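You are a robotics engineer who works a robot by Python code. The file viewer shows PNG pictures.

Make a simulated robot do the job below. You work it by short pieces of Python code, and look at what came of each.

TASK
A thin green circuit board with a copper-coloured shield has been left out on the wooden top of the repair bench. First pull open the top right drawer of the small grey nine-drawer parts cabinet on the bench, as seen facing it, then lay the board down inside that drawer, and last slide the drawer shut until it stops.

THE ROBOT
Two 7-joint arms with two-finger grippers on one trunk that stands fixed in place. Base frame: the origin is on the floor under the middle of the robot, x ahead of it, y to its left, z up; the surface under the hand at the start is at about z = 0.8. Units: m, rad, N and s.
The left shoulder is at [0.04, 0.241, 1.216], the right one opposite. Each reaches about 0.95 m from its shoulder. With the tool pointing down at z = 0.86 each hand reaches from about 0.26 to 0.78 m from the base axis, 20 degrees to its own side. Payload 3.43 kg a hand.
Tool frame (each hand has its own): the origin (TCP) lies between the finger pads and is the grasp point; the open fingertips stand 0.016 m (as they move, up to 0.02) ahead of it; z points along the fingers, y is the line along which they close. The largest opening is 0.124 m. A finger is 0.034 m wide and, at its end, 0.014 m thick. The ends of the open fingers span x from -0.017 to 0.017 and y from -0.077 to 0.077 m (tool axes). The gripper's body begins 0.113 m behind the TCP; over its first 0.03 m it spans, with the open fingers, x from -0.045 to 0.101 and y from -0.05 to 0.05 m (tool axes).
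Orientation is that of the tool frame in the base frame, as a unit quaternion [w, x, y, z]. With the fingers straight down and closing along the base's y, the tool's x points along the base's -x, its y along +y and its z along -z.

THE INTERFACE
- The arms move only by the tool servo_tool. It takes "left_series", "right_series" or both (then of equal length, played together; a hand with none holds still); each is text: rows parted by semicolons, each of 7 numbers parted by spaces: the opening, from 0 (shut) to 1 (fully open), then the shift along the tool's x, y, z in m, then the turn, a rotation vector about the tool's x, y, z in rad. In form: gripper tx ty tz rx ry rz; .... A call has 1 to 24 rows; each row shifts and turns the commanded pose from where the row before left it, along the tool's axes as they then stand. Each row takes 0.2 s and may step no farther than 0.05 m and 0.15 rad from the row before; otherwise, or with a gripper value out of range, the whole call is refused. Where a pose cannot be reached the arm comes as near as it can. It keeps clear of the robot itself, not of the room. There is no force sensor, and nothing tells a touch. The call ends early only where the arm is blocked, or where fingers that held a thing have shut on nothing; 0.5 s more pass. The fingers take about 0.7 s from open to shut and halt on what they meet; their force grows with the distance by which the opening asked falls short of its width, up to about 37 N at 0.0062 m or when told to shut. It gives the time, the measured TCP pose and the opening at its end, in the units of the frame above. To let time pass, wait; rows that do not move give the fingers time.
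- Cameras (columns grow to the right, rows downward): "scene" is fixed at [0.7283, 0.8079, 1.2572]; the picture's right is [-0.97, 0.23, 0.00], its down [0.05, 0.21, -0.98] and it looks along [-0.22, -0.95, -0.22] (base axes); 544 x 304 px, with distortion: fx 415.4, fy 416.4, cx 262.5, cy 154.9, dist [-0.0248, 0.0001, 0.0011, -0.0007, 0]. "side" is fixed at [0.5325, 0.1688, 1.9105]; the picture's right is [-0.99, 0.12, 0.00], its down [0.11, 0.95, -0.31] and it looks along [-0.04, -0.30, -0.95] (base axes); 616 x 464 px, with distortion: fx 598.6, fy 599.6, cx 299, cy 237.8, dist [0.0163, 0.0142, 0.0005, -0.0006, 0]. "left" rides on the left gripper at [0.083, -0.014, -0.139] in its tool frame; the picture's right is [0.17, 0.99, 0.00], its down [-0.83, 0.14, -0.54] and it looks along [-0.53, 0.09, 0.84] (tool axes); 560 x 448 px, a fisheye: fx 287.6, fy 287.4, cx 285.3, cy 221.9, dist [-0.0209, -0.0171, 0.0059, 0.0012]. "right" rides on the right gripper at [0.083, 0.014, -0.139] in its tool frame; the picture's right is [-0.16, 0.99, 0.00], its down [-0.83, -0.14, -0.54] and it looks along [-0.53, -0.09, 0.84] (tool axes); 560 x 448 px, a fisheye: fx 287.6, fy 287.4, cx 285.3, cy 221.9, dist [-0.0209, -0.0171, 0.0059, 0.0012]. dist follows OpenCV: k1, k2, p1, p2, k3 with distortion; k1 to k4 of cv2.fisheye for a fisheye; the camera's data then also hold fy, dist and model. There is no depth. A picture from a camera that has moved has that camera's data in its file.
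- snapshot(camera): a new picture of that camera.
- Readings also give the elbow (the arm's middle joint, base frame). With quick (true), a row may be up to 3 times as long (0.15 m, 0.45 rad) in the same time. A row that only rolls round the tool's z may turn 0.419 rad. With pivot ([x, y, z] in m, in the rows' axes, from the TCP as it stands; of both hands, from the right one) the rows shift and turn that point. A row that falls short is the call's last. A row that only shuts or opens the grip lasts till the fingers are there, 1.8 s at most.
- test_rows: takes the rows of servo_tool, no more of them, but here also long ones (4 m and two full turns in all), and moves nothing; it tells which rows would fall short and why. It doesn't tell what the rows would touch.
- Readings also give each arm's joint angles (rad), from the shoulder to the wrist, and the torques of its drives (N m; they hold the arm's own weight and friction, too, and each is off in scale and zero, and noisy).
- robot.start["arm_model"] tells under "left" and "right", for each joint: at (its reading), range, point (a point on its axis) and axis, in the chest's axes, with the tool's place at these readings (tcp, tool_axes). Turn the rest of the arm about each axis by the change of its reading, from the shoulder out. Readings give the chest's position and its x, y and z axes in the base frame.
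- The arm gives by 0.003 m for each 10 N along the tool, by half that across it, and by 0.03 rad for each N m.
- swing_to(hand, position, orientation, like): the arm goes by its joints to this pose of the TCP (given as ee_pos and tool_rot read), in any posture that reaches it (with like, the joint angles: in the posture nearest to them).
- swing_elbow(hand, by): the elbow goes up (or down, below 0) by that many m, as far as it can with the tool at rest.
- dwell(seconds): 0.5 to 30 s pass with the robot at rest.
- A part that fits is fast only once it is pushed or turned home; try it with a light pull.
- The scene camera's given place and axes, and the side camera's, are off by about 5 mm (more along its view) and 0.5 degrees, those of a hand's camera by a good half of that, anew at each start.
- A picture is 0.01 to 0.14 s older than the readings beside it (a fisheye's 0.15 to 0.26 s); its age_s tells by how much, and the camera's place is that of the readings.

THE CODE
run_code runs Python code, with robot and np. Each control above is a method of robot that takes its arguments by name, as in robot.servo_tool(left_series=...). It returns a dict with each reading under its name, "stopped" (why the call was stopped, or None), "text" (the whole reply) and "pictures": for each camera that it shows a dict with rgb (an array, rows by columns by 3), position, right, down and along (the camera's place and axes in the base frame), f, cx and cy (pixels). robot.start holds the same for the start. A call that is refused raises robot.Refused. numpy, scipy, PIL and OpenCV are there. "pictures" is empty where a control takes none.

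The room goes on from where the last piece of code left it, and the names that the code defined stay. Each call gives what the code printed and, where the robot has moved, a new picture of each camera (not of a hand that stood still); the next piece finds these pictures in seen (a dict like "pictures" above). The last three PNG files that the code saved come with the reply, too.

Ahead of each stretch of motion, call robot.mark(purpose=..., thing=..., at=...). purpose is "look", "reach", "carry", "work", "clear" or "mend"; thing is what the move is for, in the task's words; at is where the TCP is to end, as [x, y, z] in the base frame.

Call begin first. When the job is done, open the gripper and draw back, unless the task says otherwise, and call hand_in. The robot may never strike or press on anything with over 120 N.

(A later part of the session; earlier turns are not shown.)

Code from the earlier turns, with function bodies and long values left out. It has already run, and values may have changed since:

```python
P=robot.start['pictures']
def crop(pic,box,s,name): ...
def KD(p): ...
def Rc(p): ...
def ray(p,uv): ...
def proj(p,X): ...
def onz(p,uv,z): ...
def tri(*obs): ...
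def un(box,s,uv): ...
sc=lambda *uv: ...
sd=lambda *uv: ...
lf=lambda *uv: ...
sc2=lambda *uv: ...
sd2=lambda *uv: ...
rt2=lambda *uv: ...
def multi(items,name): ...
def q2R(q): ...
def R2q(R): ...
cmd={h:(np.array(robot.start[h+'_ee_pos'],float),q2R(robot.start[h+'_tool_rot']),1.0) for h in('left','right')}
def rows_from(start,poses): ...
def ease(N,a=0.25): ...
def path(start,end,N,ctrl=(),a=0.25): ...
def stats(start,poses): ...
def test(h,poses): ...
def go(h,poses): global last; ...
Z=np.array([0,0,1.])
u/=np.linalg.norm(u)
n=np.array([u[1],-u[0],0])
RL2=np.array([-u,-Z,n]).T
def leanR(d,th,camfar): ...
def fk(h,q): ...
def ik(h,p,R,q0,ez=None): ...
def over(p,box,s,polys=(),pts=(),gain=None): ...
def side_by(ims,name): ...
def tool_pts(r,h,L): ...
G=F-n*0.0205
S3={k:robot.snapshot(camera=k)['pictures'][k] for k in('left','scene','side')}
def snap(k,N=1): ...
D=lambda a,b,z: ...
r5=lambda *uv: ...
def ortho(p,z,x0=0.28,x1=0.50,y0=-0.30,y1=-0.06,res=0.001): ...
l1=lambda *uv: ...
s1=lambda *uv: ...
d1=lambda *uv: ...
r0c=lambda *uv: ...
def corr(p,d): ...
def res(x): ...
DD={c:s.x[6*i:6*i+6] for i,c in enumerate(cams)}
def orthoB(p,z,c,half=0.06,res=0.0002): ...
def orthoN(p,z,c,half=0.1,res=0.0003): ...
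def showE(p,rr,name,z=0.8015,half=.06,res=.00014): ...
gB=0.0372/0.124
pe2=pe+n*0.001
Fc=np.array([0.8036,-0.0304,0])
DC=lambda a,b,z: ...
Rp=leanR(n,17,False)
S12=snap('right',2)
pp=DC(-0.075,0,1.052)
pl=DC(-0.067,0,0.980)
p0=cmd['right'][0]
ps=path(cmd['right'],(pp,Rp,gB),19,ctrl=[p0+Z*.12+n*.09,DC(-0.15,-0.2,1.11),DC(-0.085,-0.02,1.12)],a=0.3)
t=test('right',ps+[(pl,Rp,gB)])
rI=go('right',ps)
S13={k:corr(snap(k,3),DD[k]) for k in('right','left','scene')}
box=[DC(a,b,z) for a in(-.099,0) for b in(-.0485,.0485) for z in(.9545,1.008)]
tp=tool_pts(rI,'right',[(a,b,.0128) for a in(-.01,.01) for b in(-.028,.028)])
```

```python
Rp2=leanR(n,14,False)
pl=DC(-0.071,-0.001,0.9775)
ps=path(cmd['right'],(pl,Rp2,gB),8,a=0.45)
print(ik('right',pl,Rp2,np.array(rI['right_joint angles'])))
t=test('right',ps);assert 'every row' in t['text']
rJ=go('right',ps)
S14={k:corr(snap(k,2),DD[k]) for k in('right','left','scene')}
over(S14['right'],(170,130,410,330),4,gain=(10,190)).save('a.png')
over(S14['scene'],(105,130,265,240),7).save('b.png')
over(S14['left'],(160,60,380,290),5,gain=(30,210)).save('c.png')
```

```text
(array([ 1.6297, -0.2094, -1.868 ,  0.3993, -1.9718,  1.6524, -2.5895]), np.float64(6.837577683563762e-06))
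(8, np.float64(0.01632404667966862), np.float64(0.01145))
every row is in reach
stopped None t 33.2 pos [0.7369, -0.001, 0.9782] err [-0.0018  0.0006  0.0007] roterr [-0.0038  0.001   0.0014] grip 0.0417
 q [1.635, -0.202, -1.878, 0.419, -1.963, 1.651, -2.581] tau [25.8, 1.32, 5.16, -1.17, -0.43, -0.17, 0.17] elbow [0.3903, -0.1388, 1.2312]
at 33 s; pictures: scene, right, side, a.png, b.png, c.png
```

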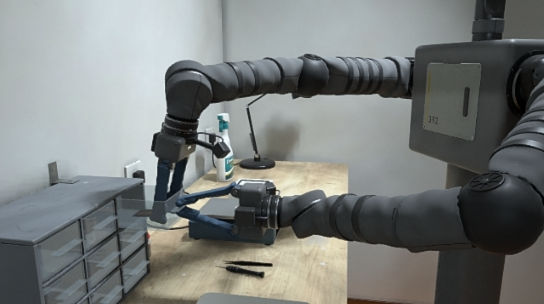

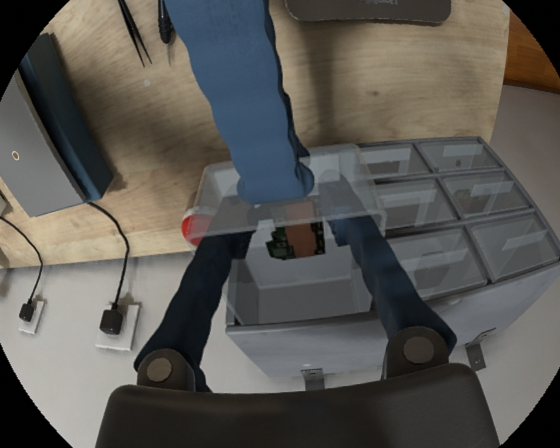

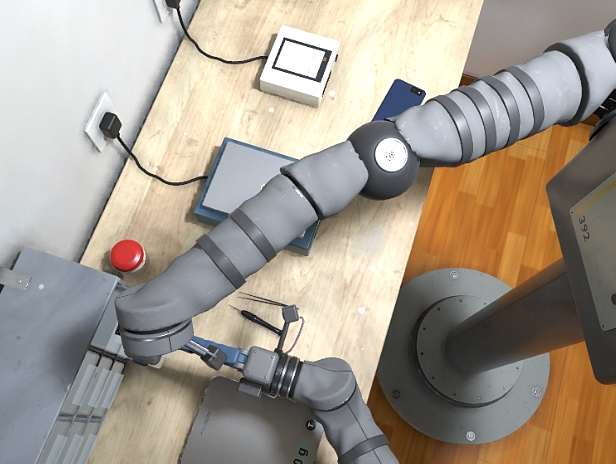

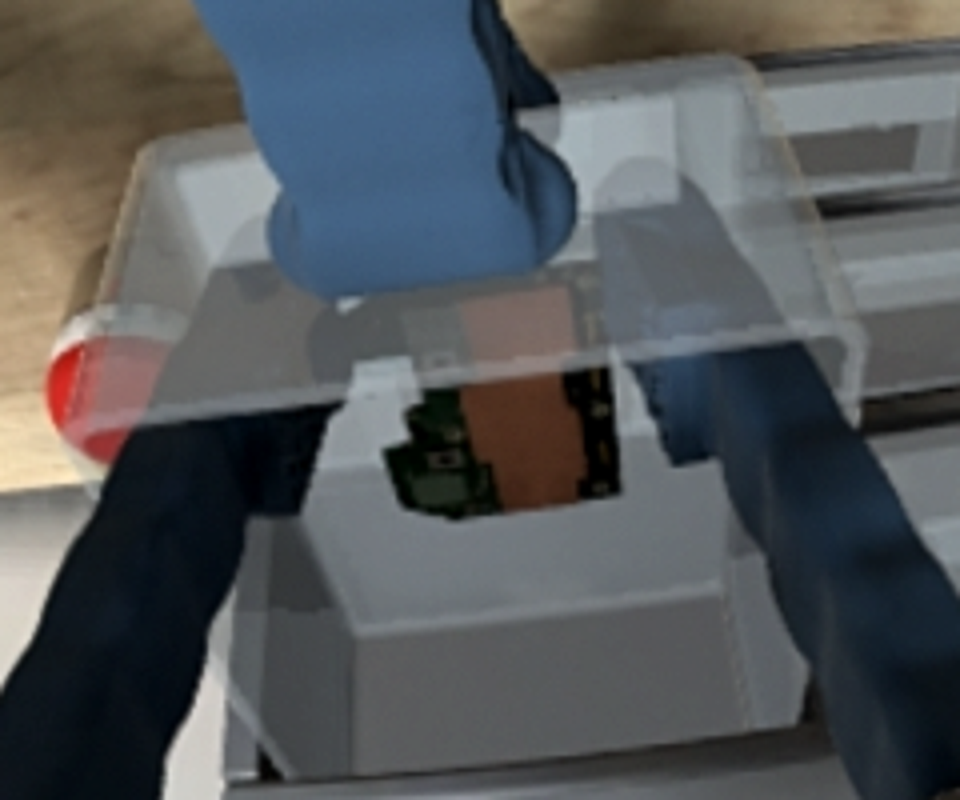

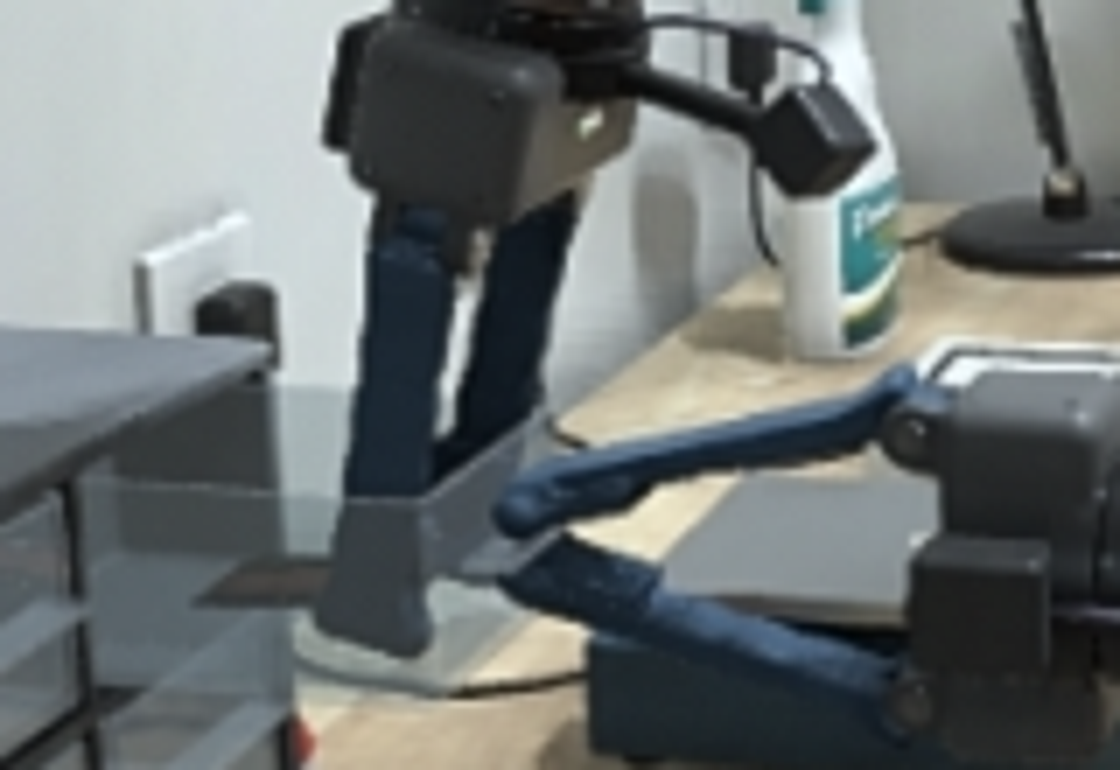

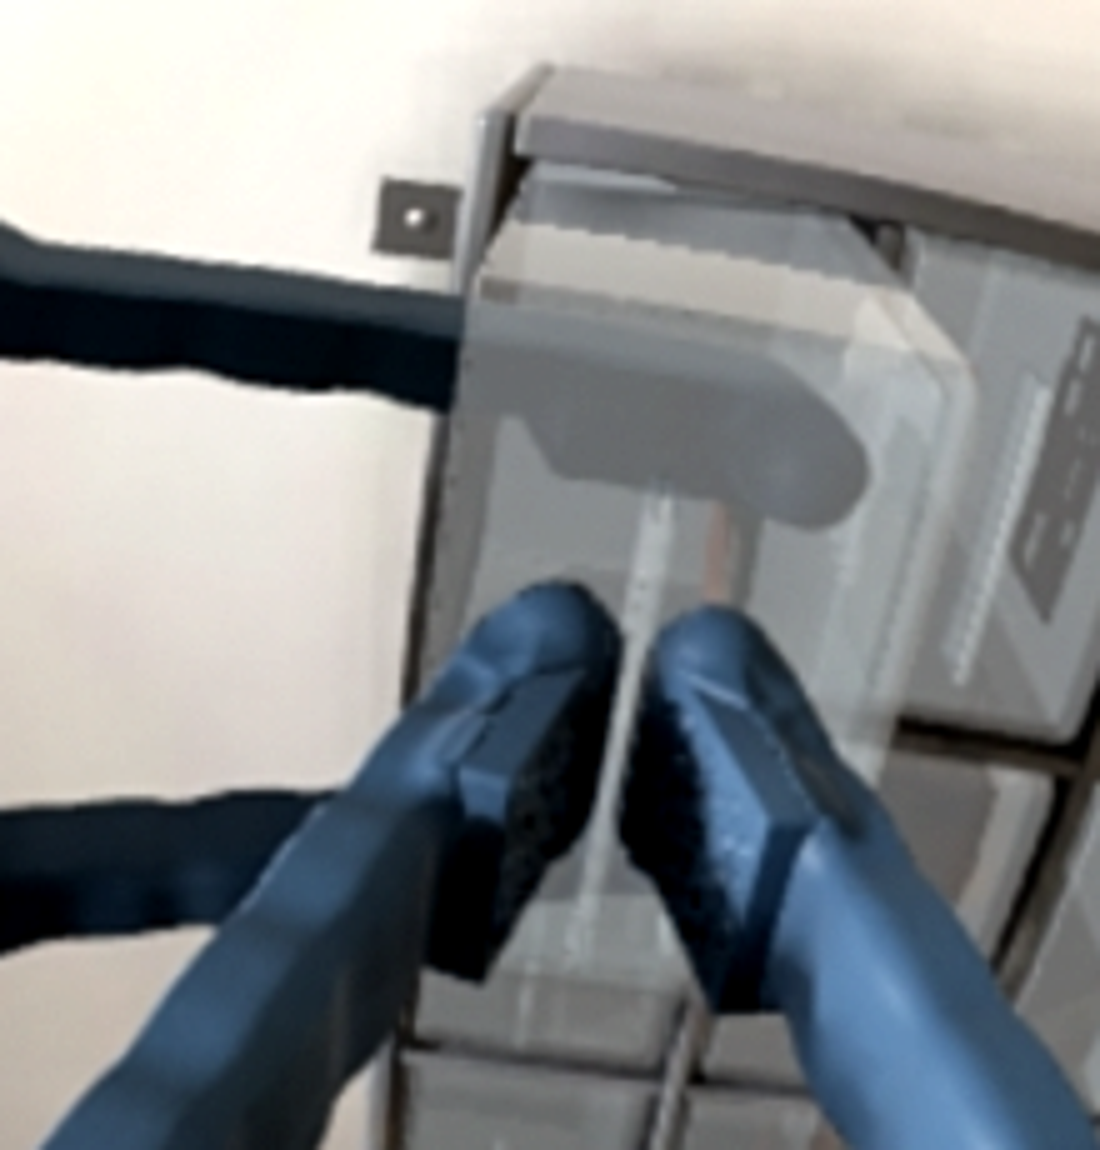

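```python
def onn(p,uv,a):
    o,d=ray(p,uv);X=o+d*((DC(a,0,0)-o)@n)/(d@n);return round((X-Fc)@u,4),round(X[2],4)
f=lambda *uv:un((160,60),5,uv)
print('tip',onn(S14['left'],f(868,475),-0.081),'floor inner',onn(S14['left'],f(928,470),-0.0965),'floor outer',onn(S14['left'],f(962,470),-0.099),'board',onn(S14['left'],f(757,560),-0.076))
```

```text
tip (np.float64(-0.0282), np.float64(0.9568)) floor inner (np.float64(-0.0351), np.float64(0.9535)) floor outer (np.float64(-0.0367), np.float64(0.9503)) board (np.float64(-0.0119), np.float64(0.9676))
at 33 s; pictures: none, as the robot has not moved
```

```python
pl2=pl-Z*0.0028+n*0.001;gO=0.047/0.124
r=go('right',[(pl2,Rp2,gB),(pl2,Rp2,gB),(pl2,Rp2,gO),(pl2,Rp2,gO)])
S15={k:corr(snap(k,2),DD[k]) for k in('right','left','scene')}
over(S15['right'],(170,130,410,330),4,gain=(10,190)).save('a.png')
over(S15['scene'],(105,130,265,240),7).save('b.png')
over(S15['left'],(160,60,380,290),4,gain=(30,210)).save('c.png')
```

```text
stopped None t 34.5 pos [0.7399, -0.0002, 0.9749] err [0.0003 0.0018 0.0002] roterr [-0.0033  0.003   0.0013] grip 0.0475
 q [1.625, -0.222, -1.878, 0.375, -1.962, 1.653, -2.604] tau [26.47, 0.53, 4.77, -1.29, -0.41, -0.12, 0.14] elbow [0.3914, -0.1341, 1.2237]
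at 35 s; pictures: scene, right, side, a.png, b.png, c.png
```

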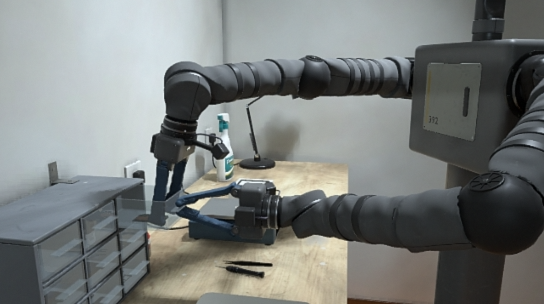

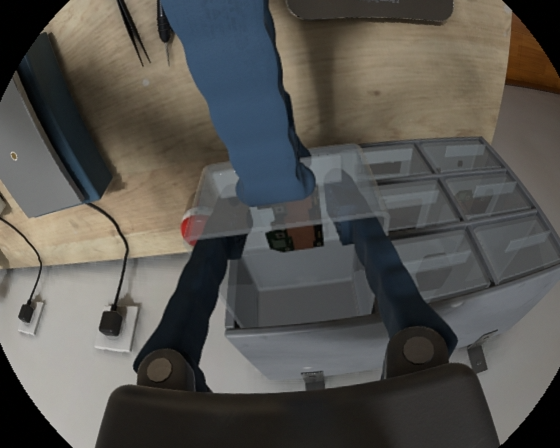

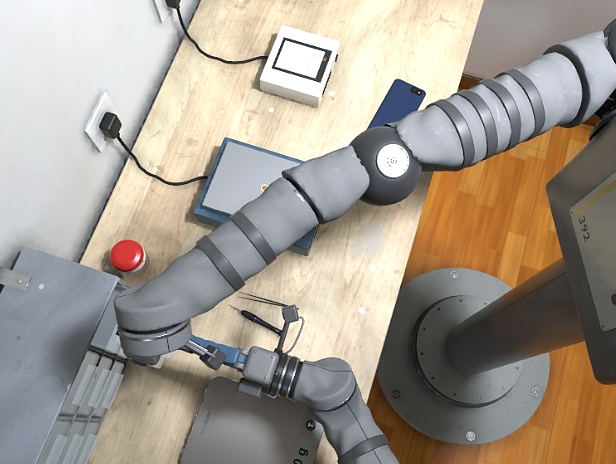

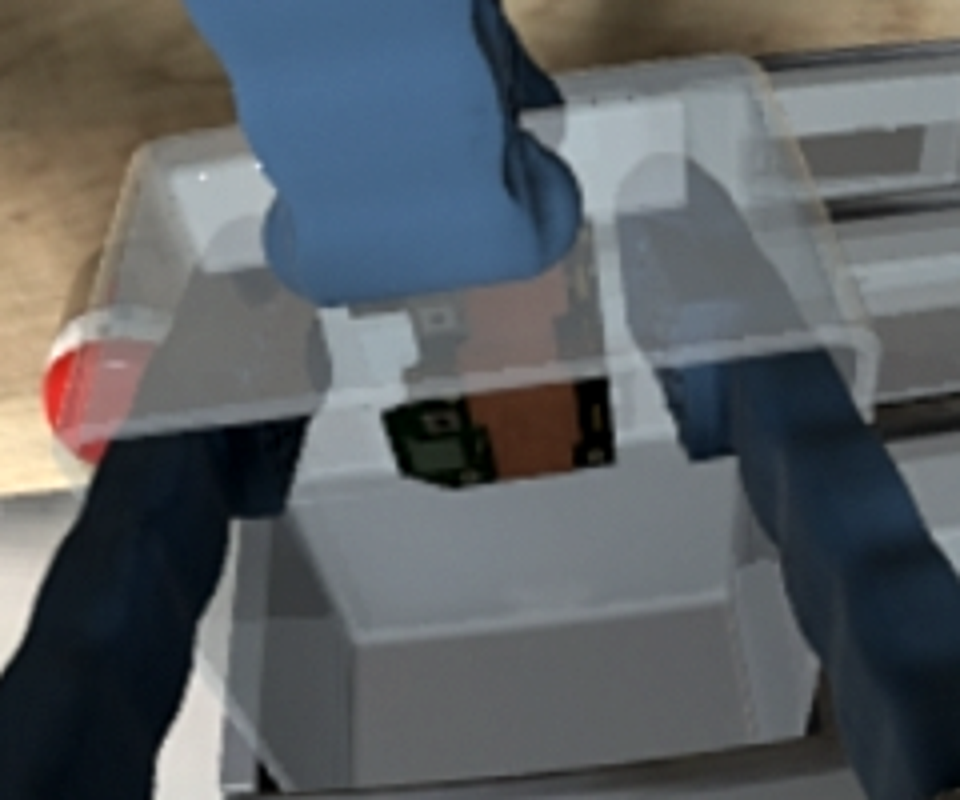

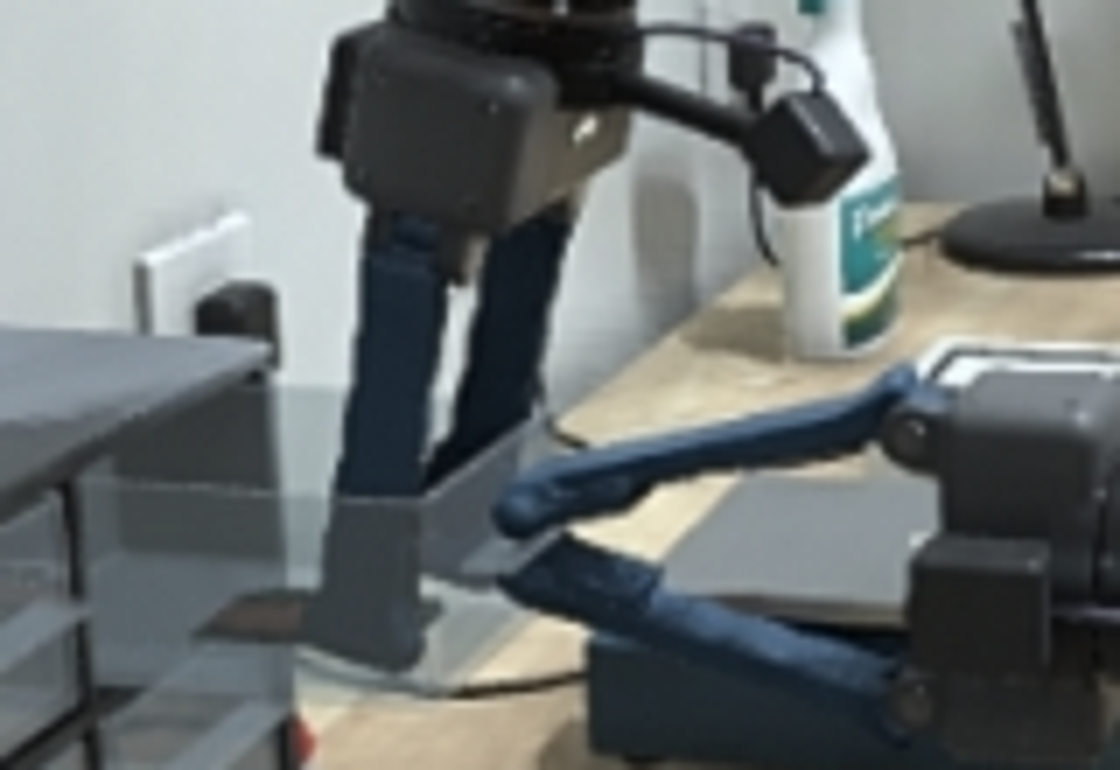

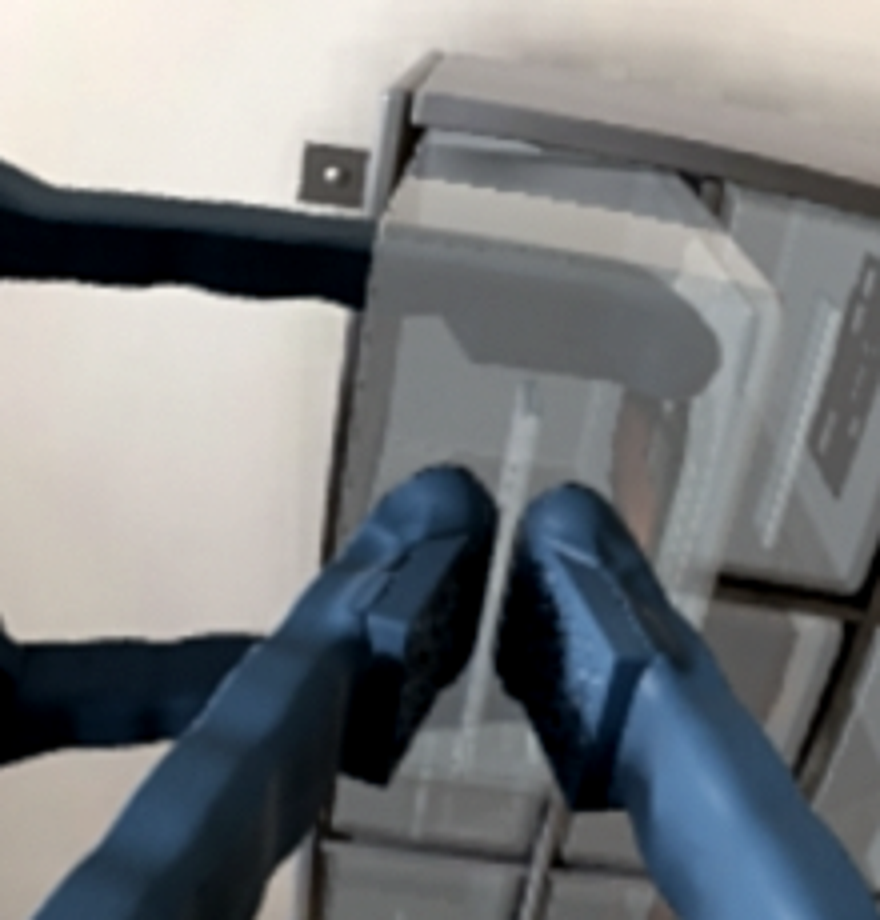

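```python
pr=DC(-0.19,-0.19,1.12)
a1=DC(-0.073,-0.001,1.048)
ps=[(pl2+(a1-pl2)*s,leanR(n,14+3*s,False),gO) for s in(.06,.24,.56,1.)]
seg=path(ps[-1],(pr,Rp,1.0),8,ctrl=[a1+Z*.07],a=0.01)
B=[ps[-1][0]]+[p for p,_,_ in seg]
tt=np.cumsum([1,1.15,1.2,1.2,1.2,1.05,.7,.35,.15])
for k,s in enumerate(tt):
    ps.append((np.array([np.interp(s,range(9),np.array(B)[:,j]) for j in range(3)]),Rp,min(1,gO+0.12*k)))
t=test('right',ps);assert 'every row' in t['text']
robot.mark(purpose='clear',thing='circuit board',at=pr.tolist())
r=go('right',ps)
assert r['stopped'] is None
Gs=G+n*0.002
robot.mark(purpose='work',thing='top right drawer',at=Gs.tolist())
p0=cmd['left'][0]
v=np.array([2,6,11,14,15,15,13,10,7,4.5,3,1.5]);ss=np.cumsum(v)/v.sum()
r=go('left',[(p0+(Gs-p0)*s,RL2,0.) for s in ss])
S16={k:snap(k,2) for k in('left','scene','side')}
side_by([over(x['side'],(85,270,165,360),8,gain=(40,230)) for x in(S3,S16)],'a.png')
side_by([over(x['scene'],(100,170,170,230),10,gain=(20,190)) for x in(S3,S16)],'b.png')
side_by([over(x['left'],(215,75,395,285),4,gain=(30,200)) for x in(S3,S16)],'c.png')
```

```text
(13, np.float64(0.03759352470838562), np.float64(0.02304))
every row is in reach
stopped None t 37.5 pos [0.5516, -0.1216, 1.121] err [0.0001 0.0018 0.001 ] roterr [-0.0015 -0.001   0.0039] grip 0.1237
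 q [2.049, 0.51, -1.798, 1.78, -2.047, 1.854, -2.077] tau [19.05, 0.05, 10.89, -2.31, -0.56, -0.01, 0.11] elbow [0.3395, -0.3924, 1.364]
stopped None t 40.2 pos [0.7875, -0.0234, 0.9841] err [-0.0022  0.0023 -0.0005] roterr [ 0.0008 -0.0012 -0.0061] grip 0.0025
 q [1.197, 0.335, -1.639, 1.29, -0.504, -0.73, -2.475] tau [25.62, -1.45, 11.63, 2.92, -0.49, -0.8, -0.06] elbow [0.37, 0.3319, 1.0818]
at 40 s; pictures: scene, right, left, side, a.png, b.png, c.png
```

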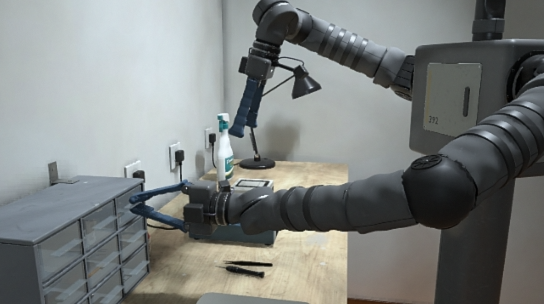

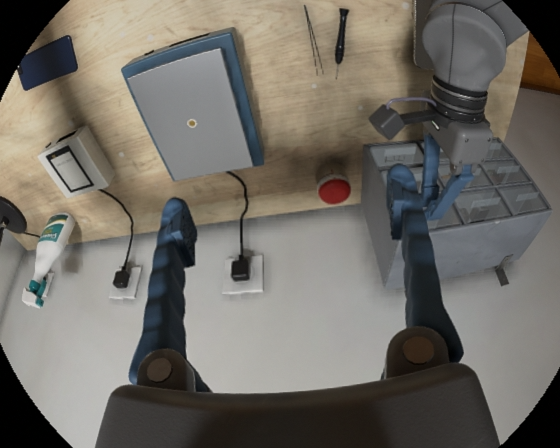

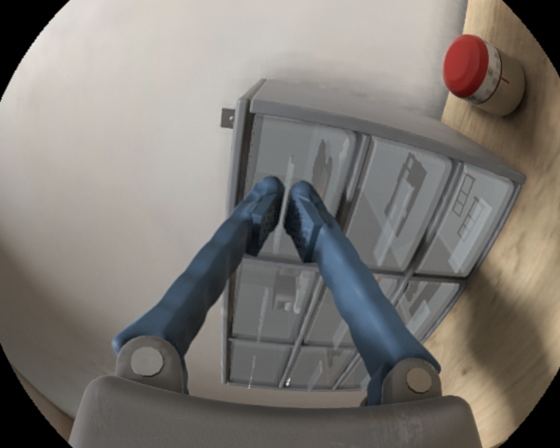

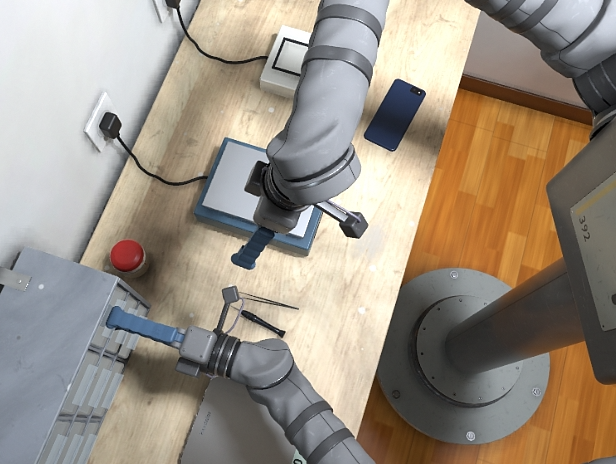

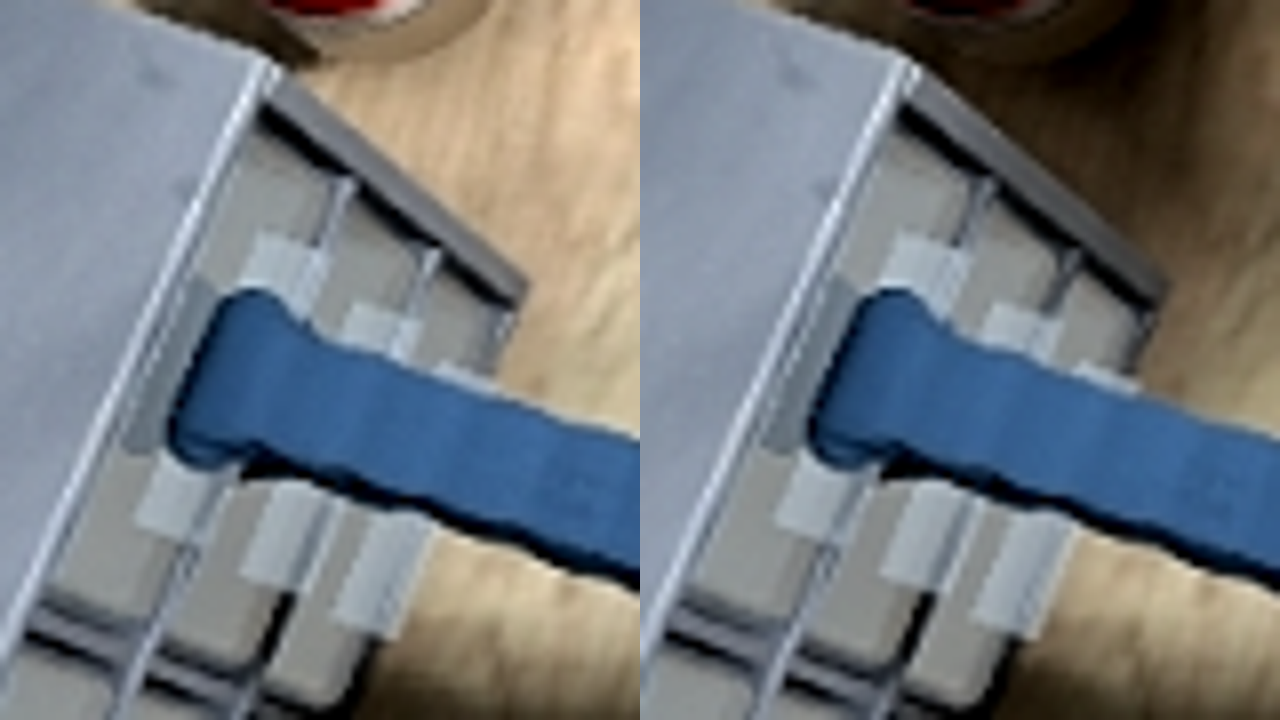

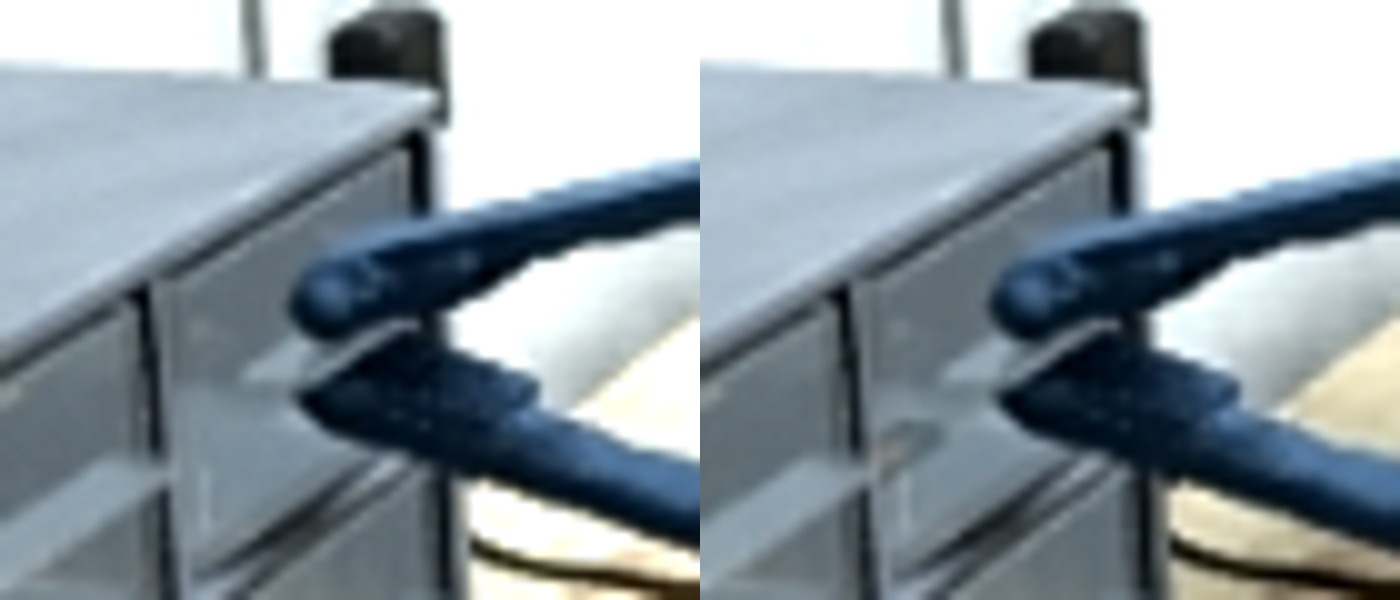

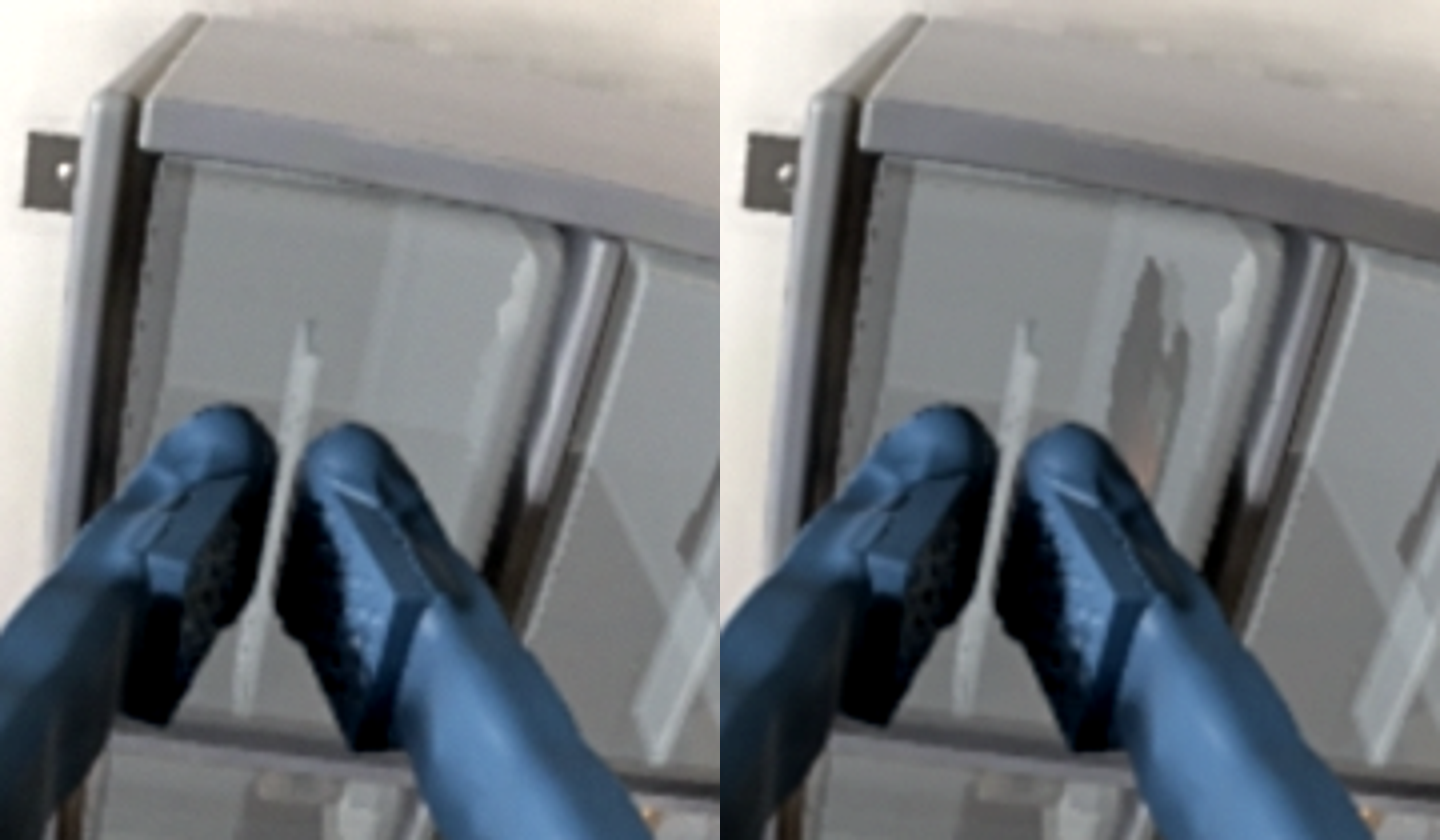

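```python
pf=G-n*0.11
robot.mark(purpose='clear',thing='top right drawer',at=pf.tolist())
ps=[(Gs,RL2,0.12)]+path((Gs,RL2,0.12),(pf,RL2,1.0),7,a=0.4)
ps=[(p,R,g) for (p,R,_),g in zip(ps,[.12,.12,.14,.3,.6,.9,1,1])]
r=go('left',ps)
S17={k:snap(k,2) for k in('left','scene','side')}
side_by([over(x['side'],(85,270,165,360),8,gain=(40,230)) for x in(P,S17)],'a.png')
side_by([over(x['scene'],(100,170,170,230),10,gain=(20,190)) for x in(P,S17)],'b.png')
over(S17['left'],(215,65,475,335),4,gain=(30,200)).save('c.png')
```

```text
stopped None t 42.4 pos [0.6892, 0.0202, 0.9834] err [ 0.0012 -0.001  -0.0012] roterr [ 0.0031  0.0003 -0.0022] grip 0.1243
 q [1.126, 0.579, -1.639, 1.742, -0.398, -0.956, -2.569] tau [20.86, 1.15, 10.93, 5.98, -0.99, -0.63, 0.0] elbow [0.3294, 0.4158, 1.0754]
at 42 s; pictures: scene, left, side, a.png, b.png, c.png
```

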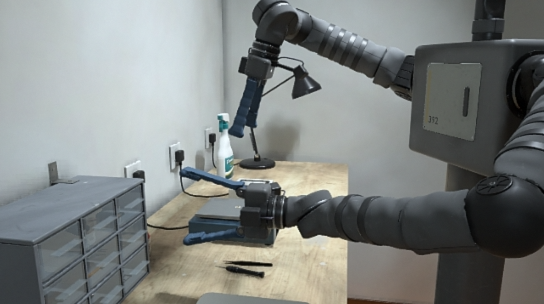

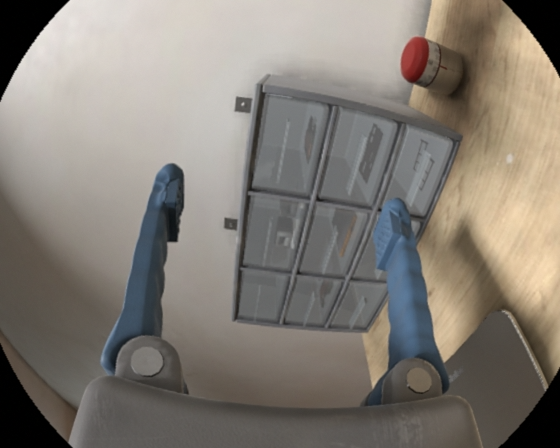

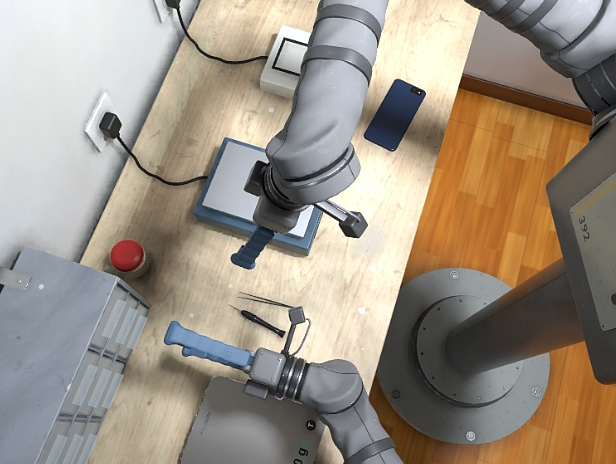

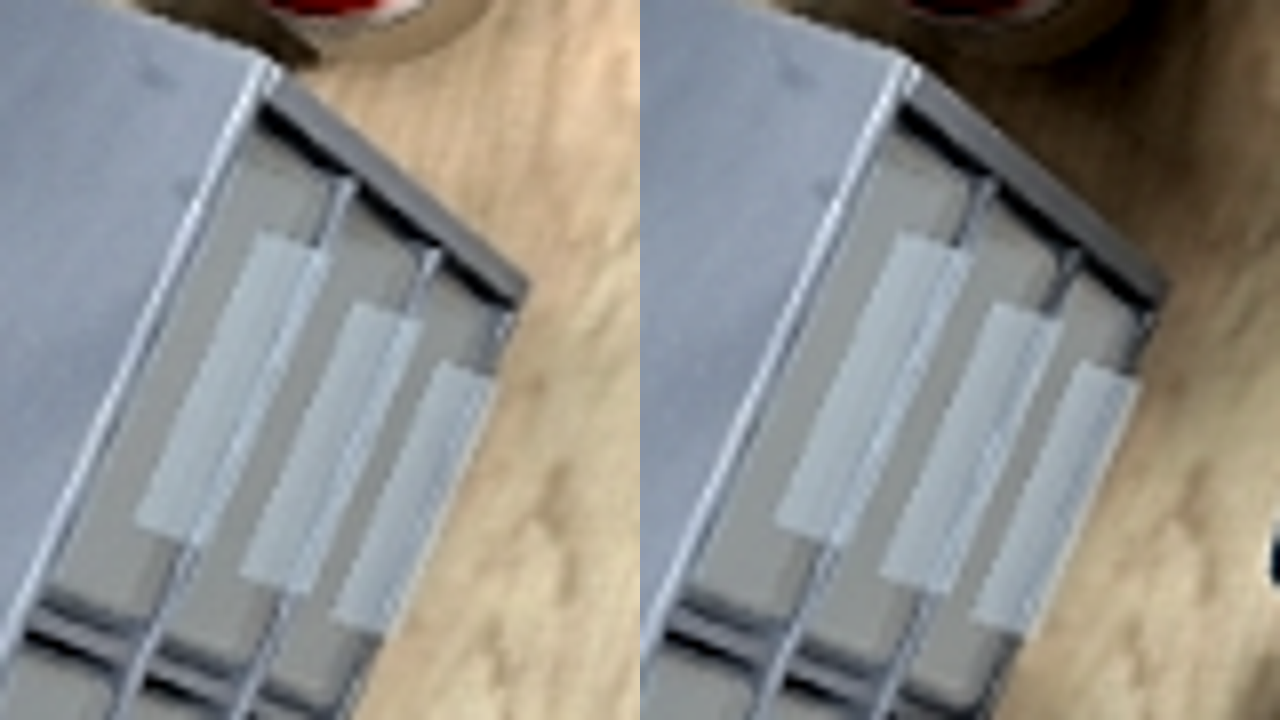

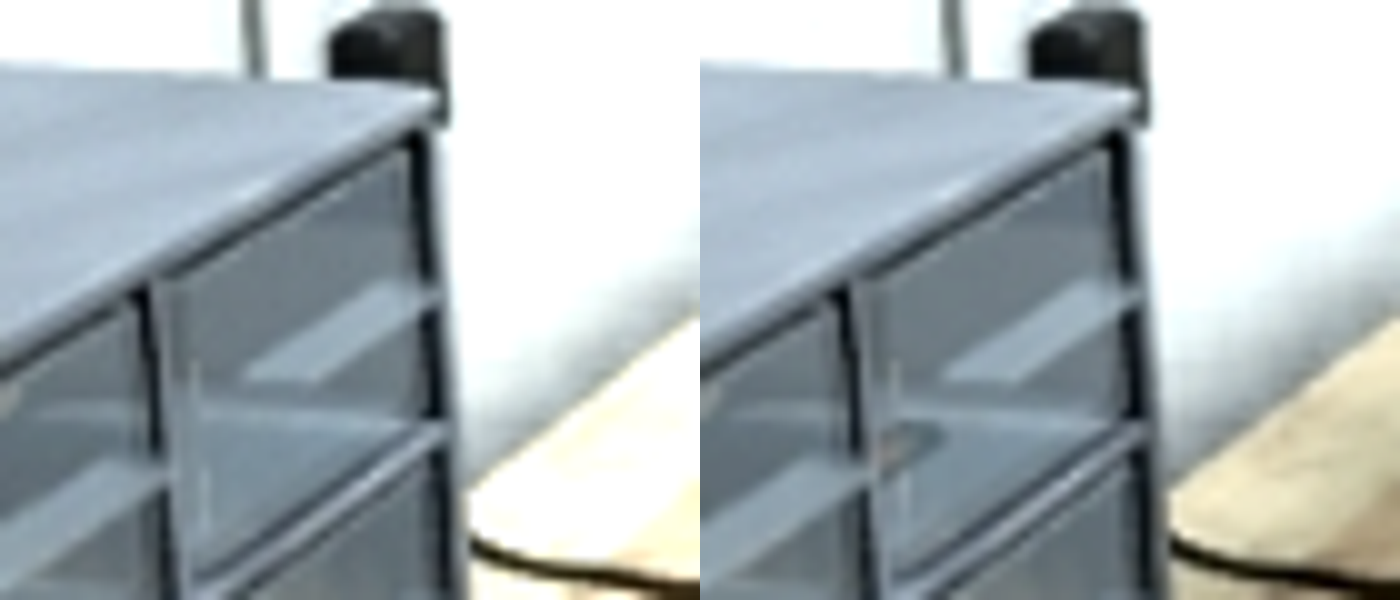

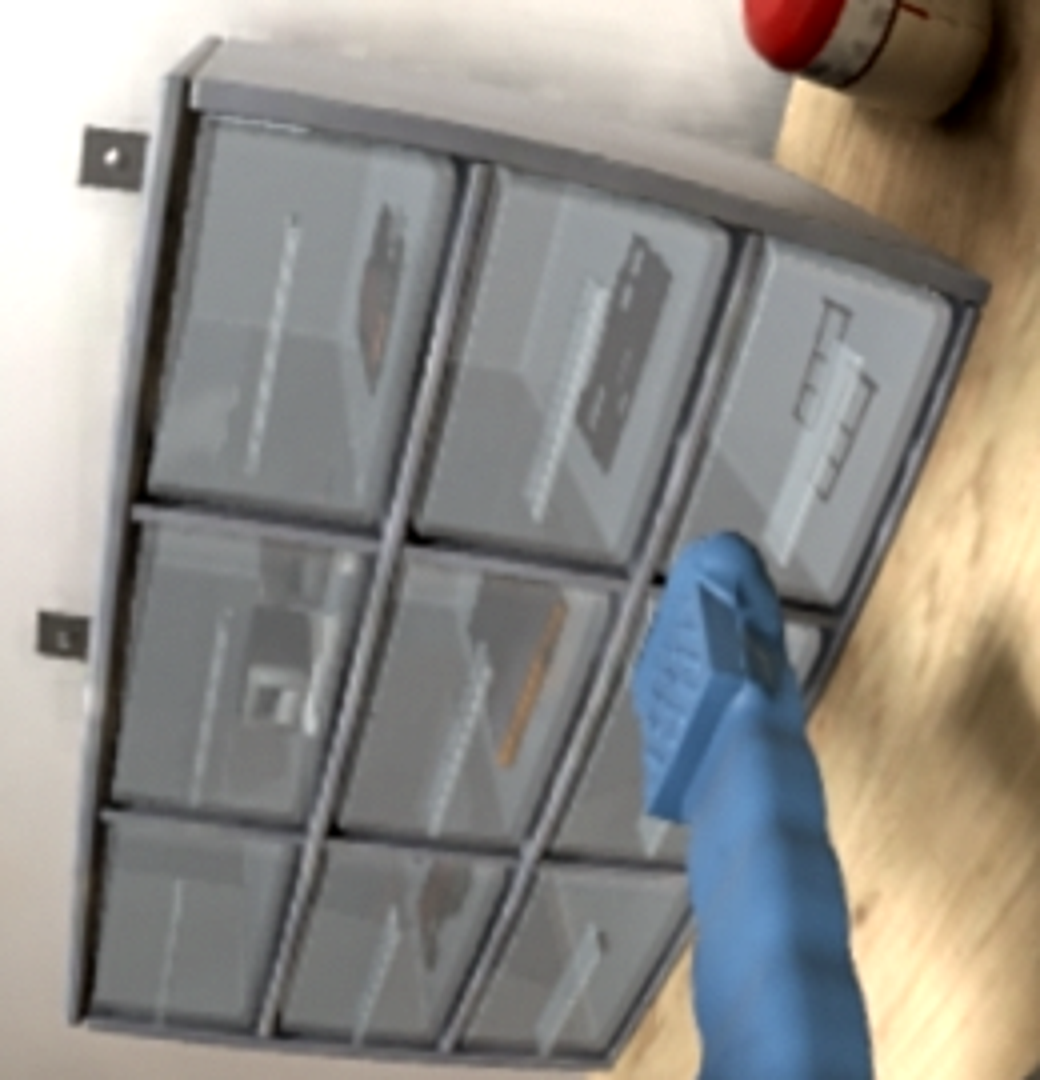

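Request:
hand_in()

```text
Handed in.
```

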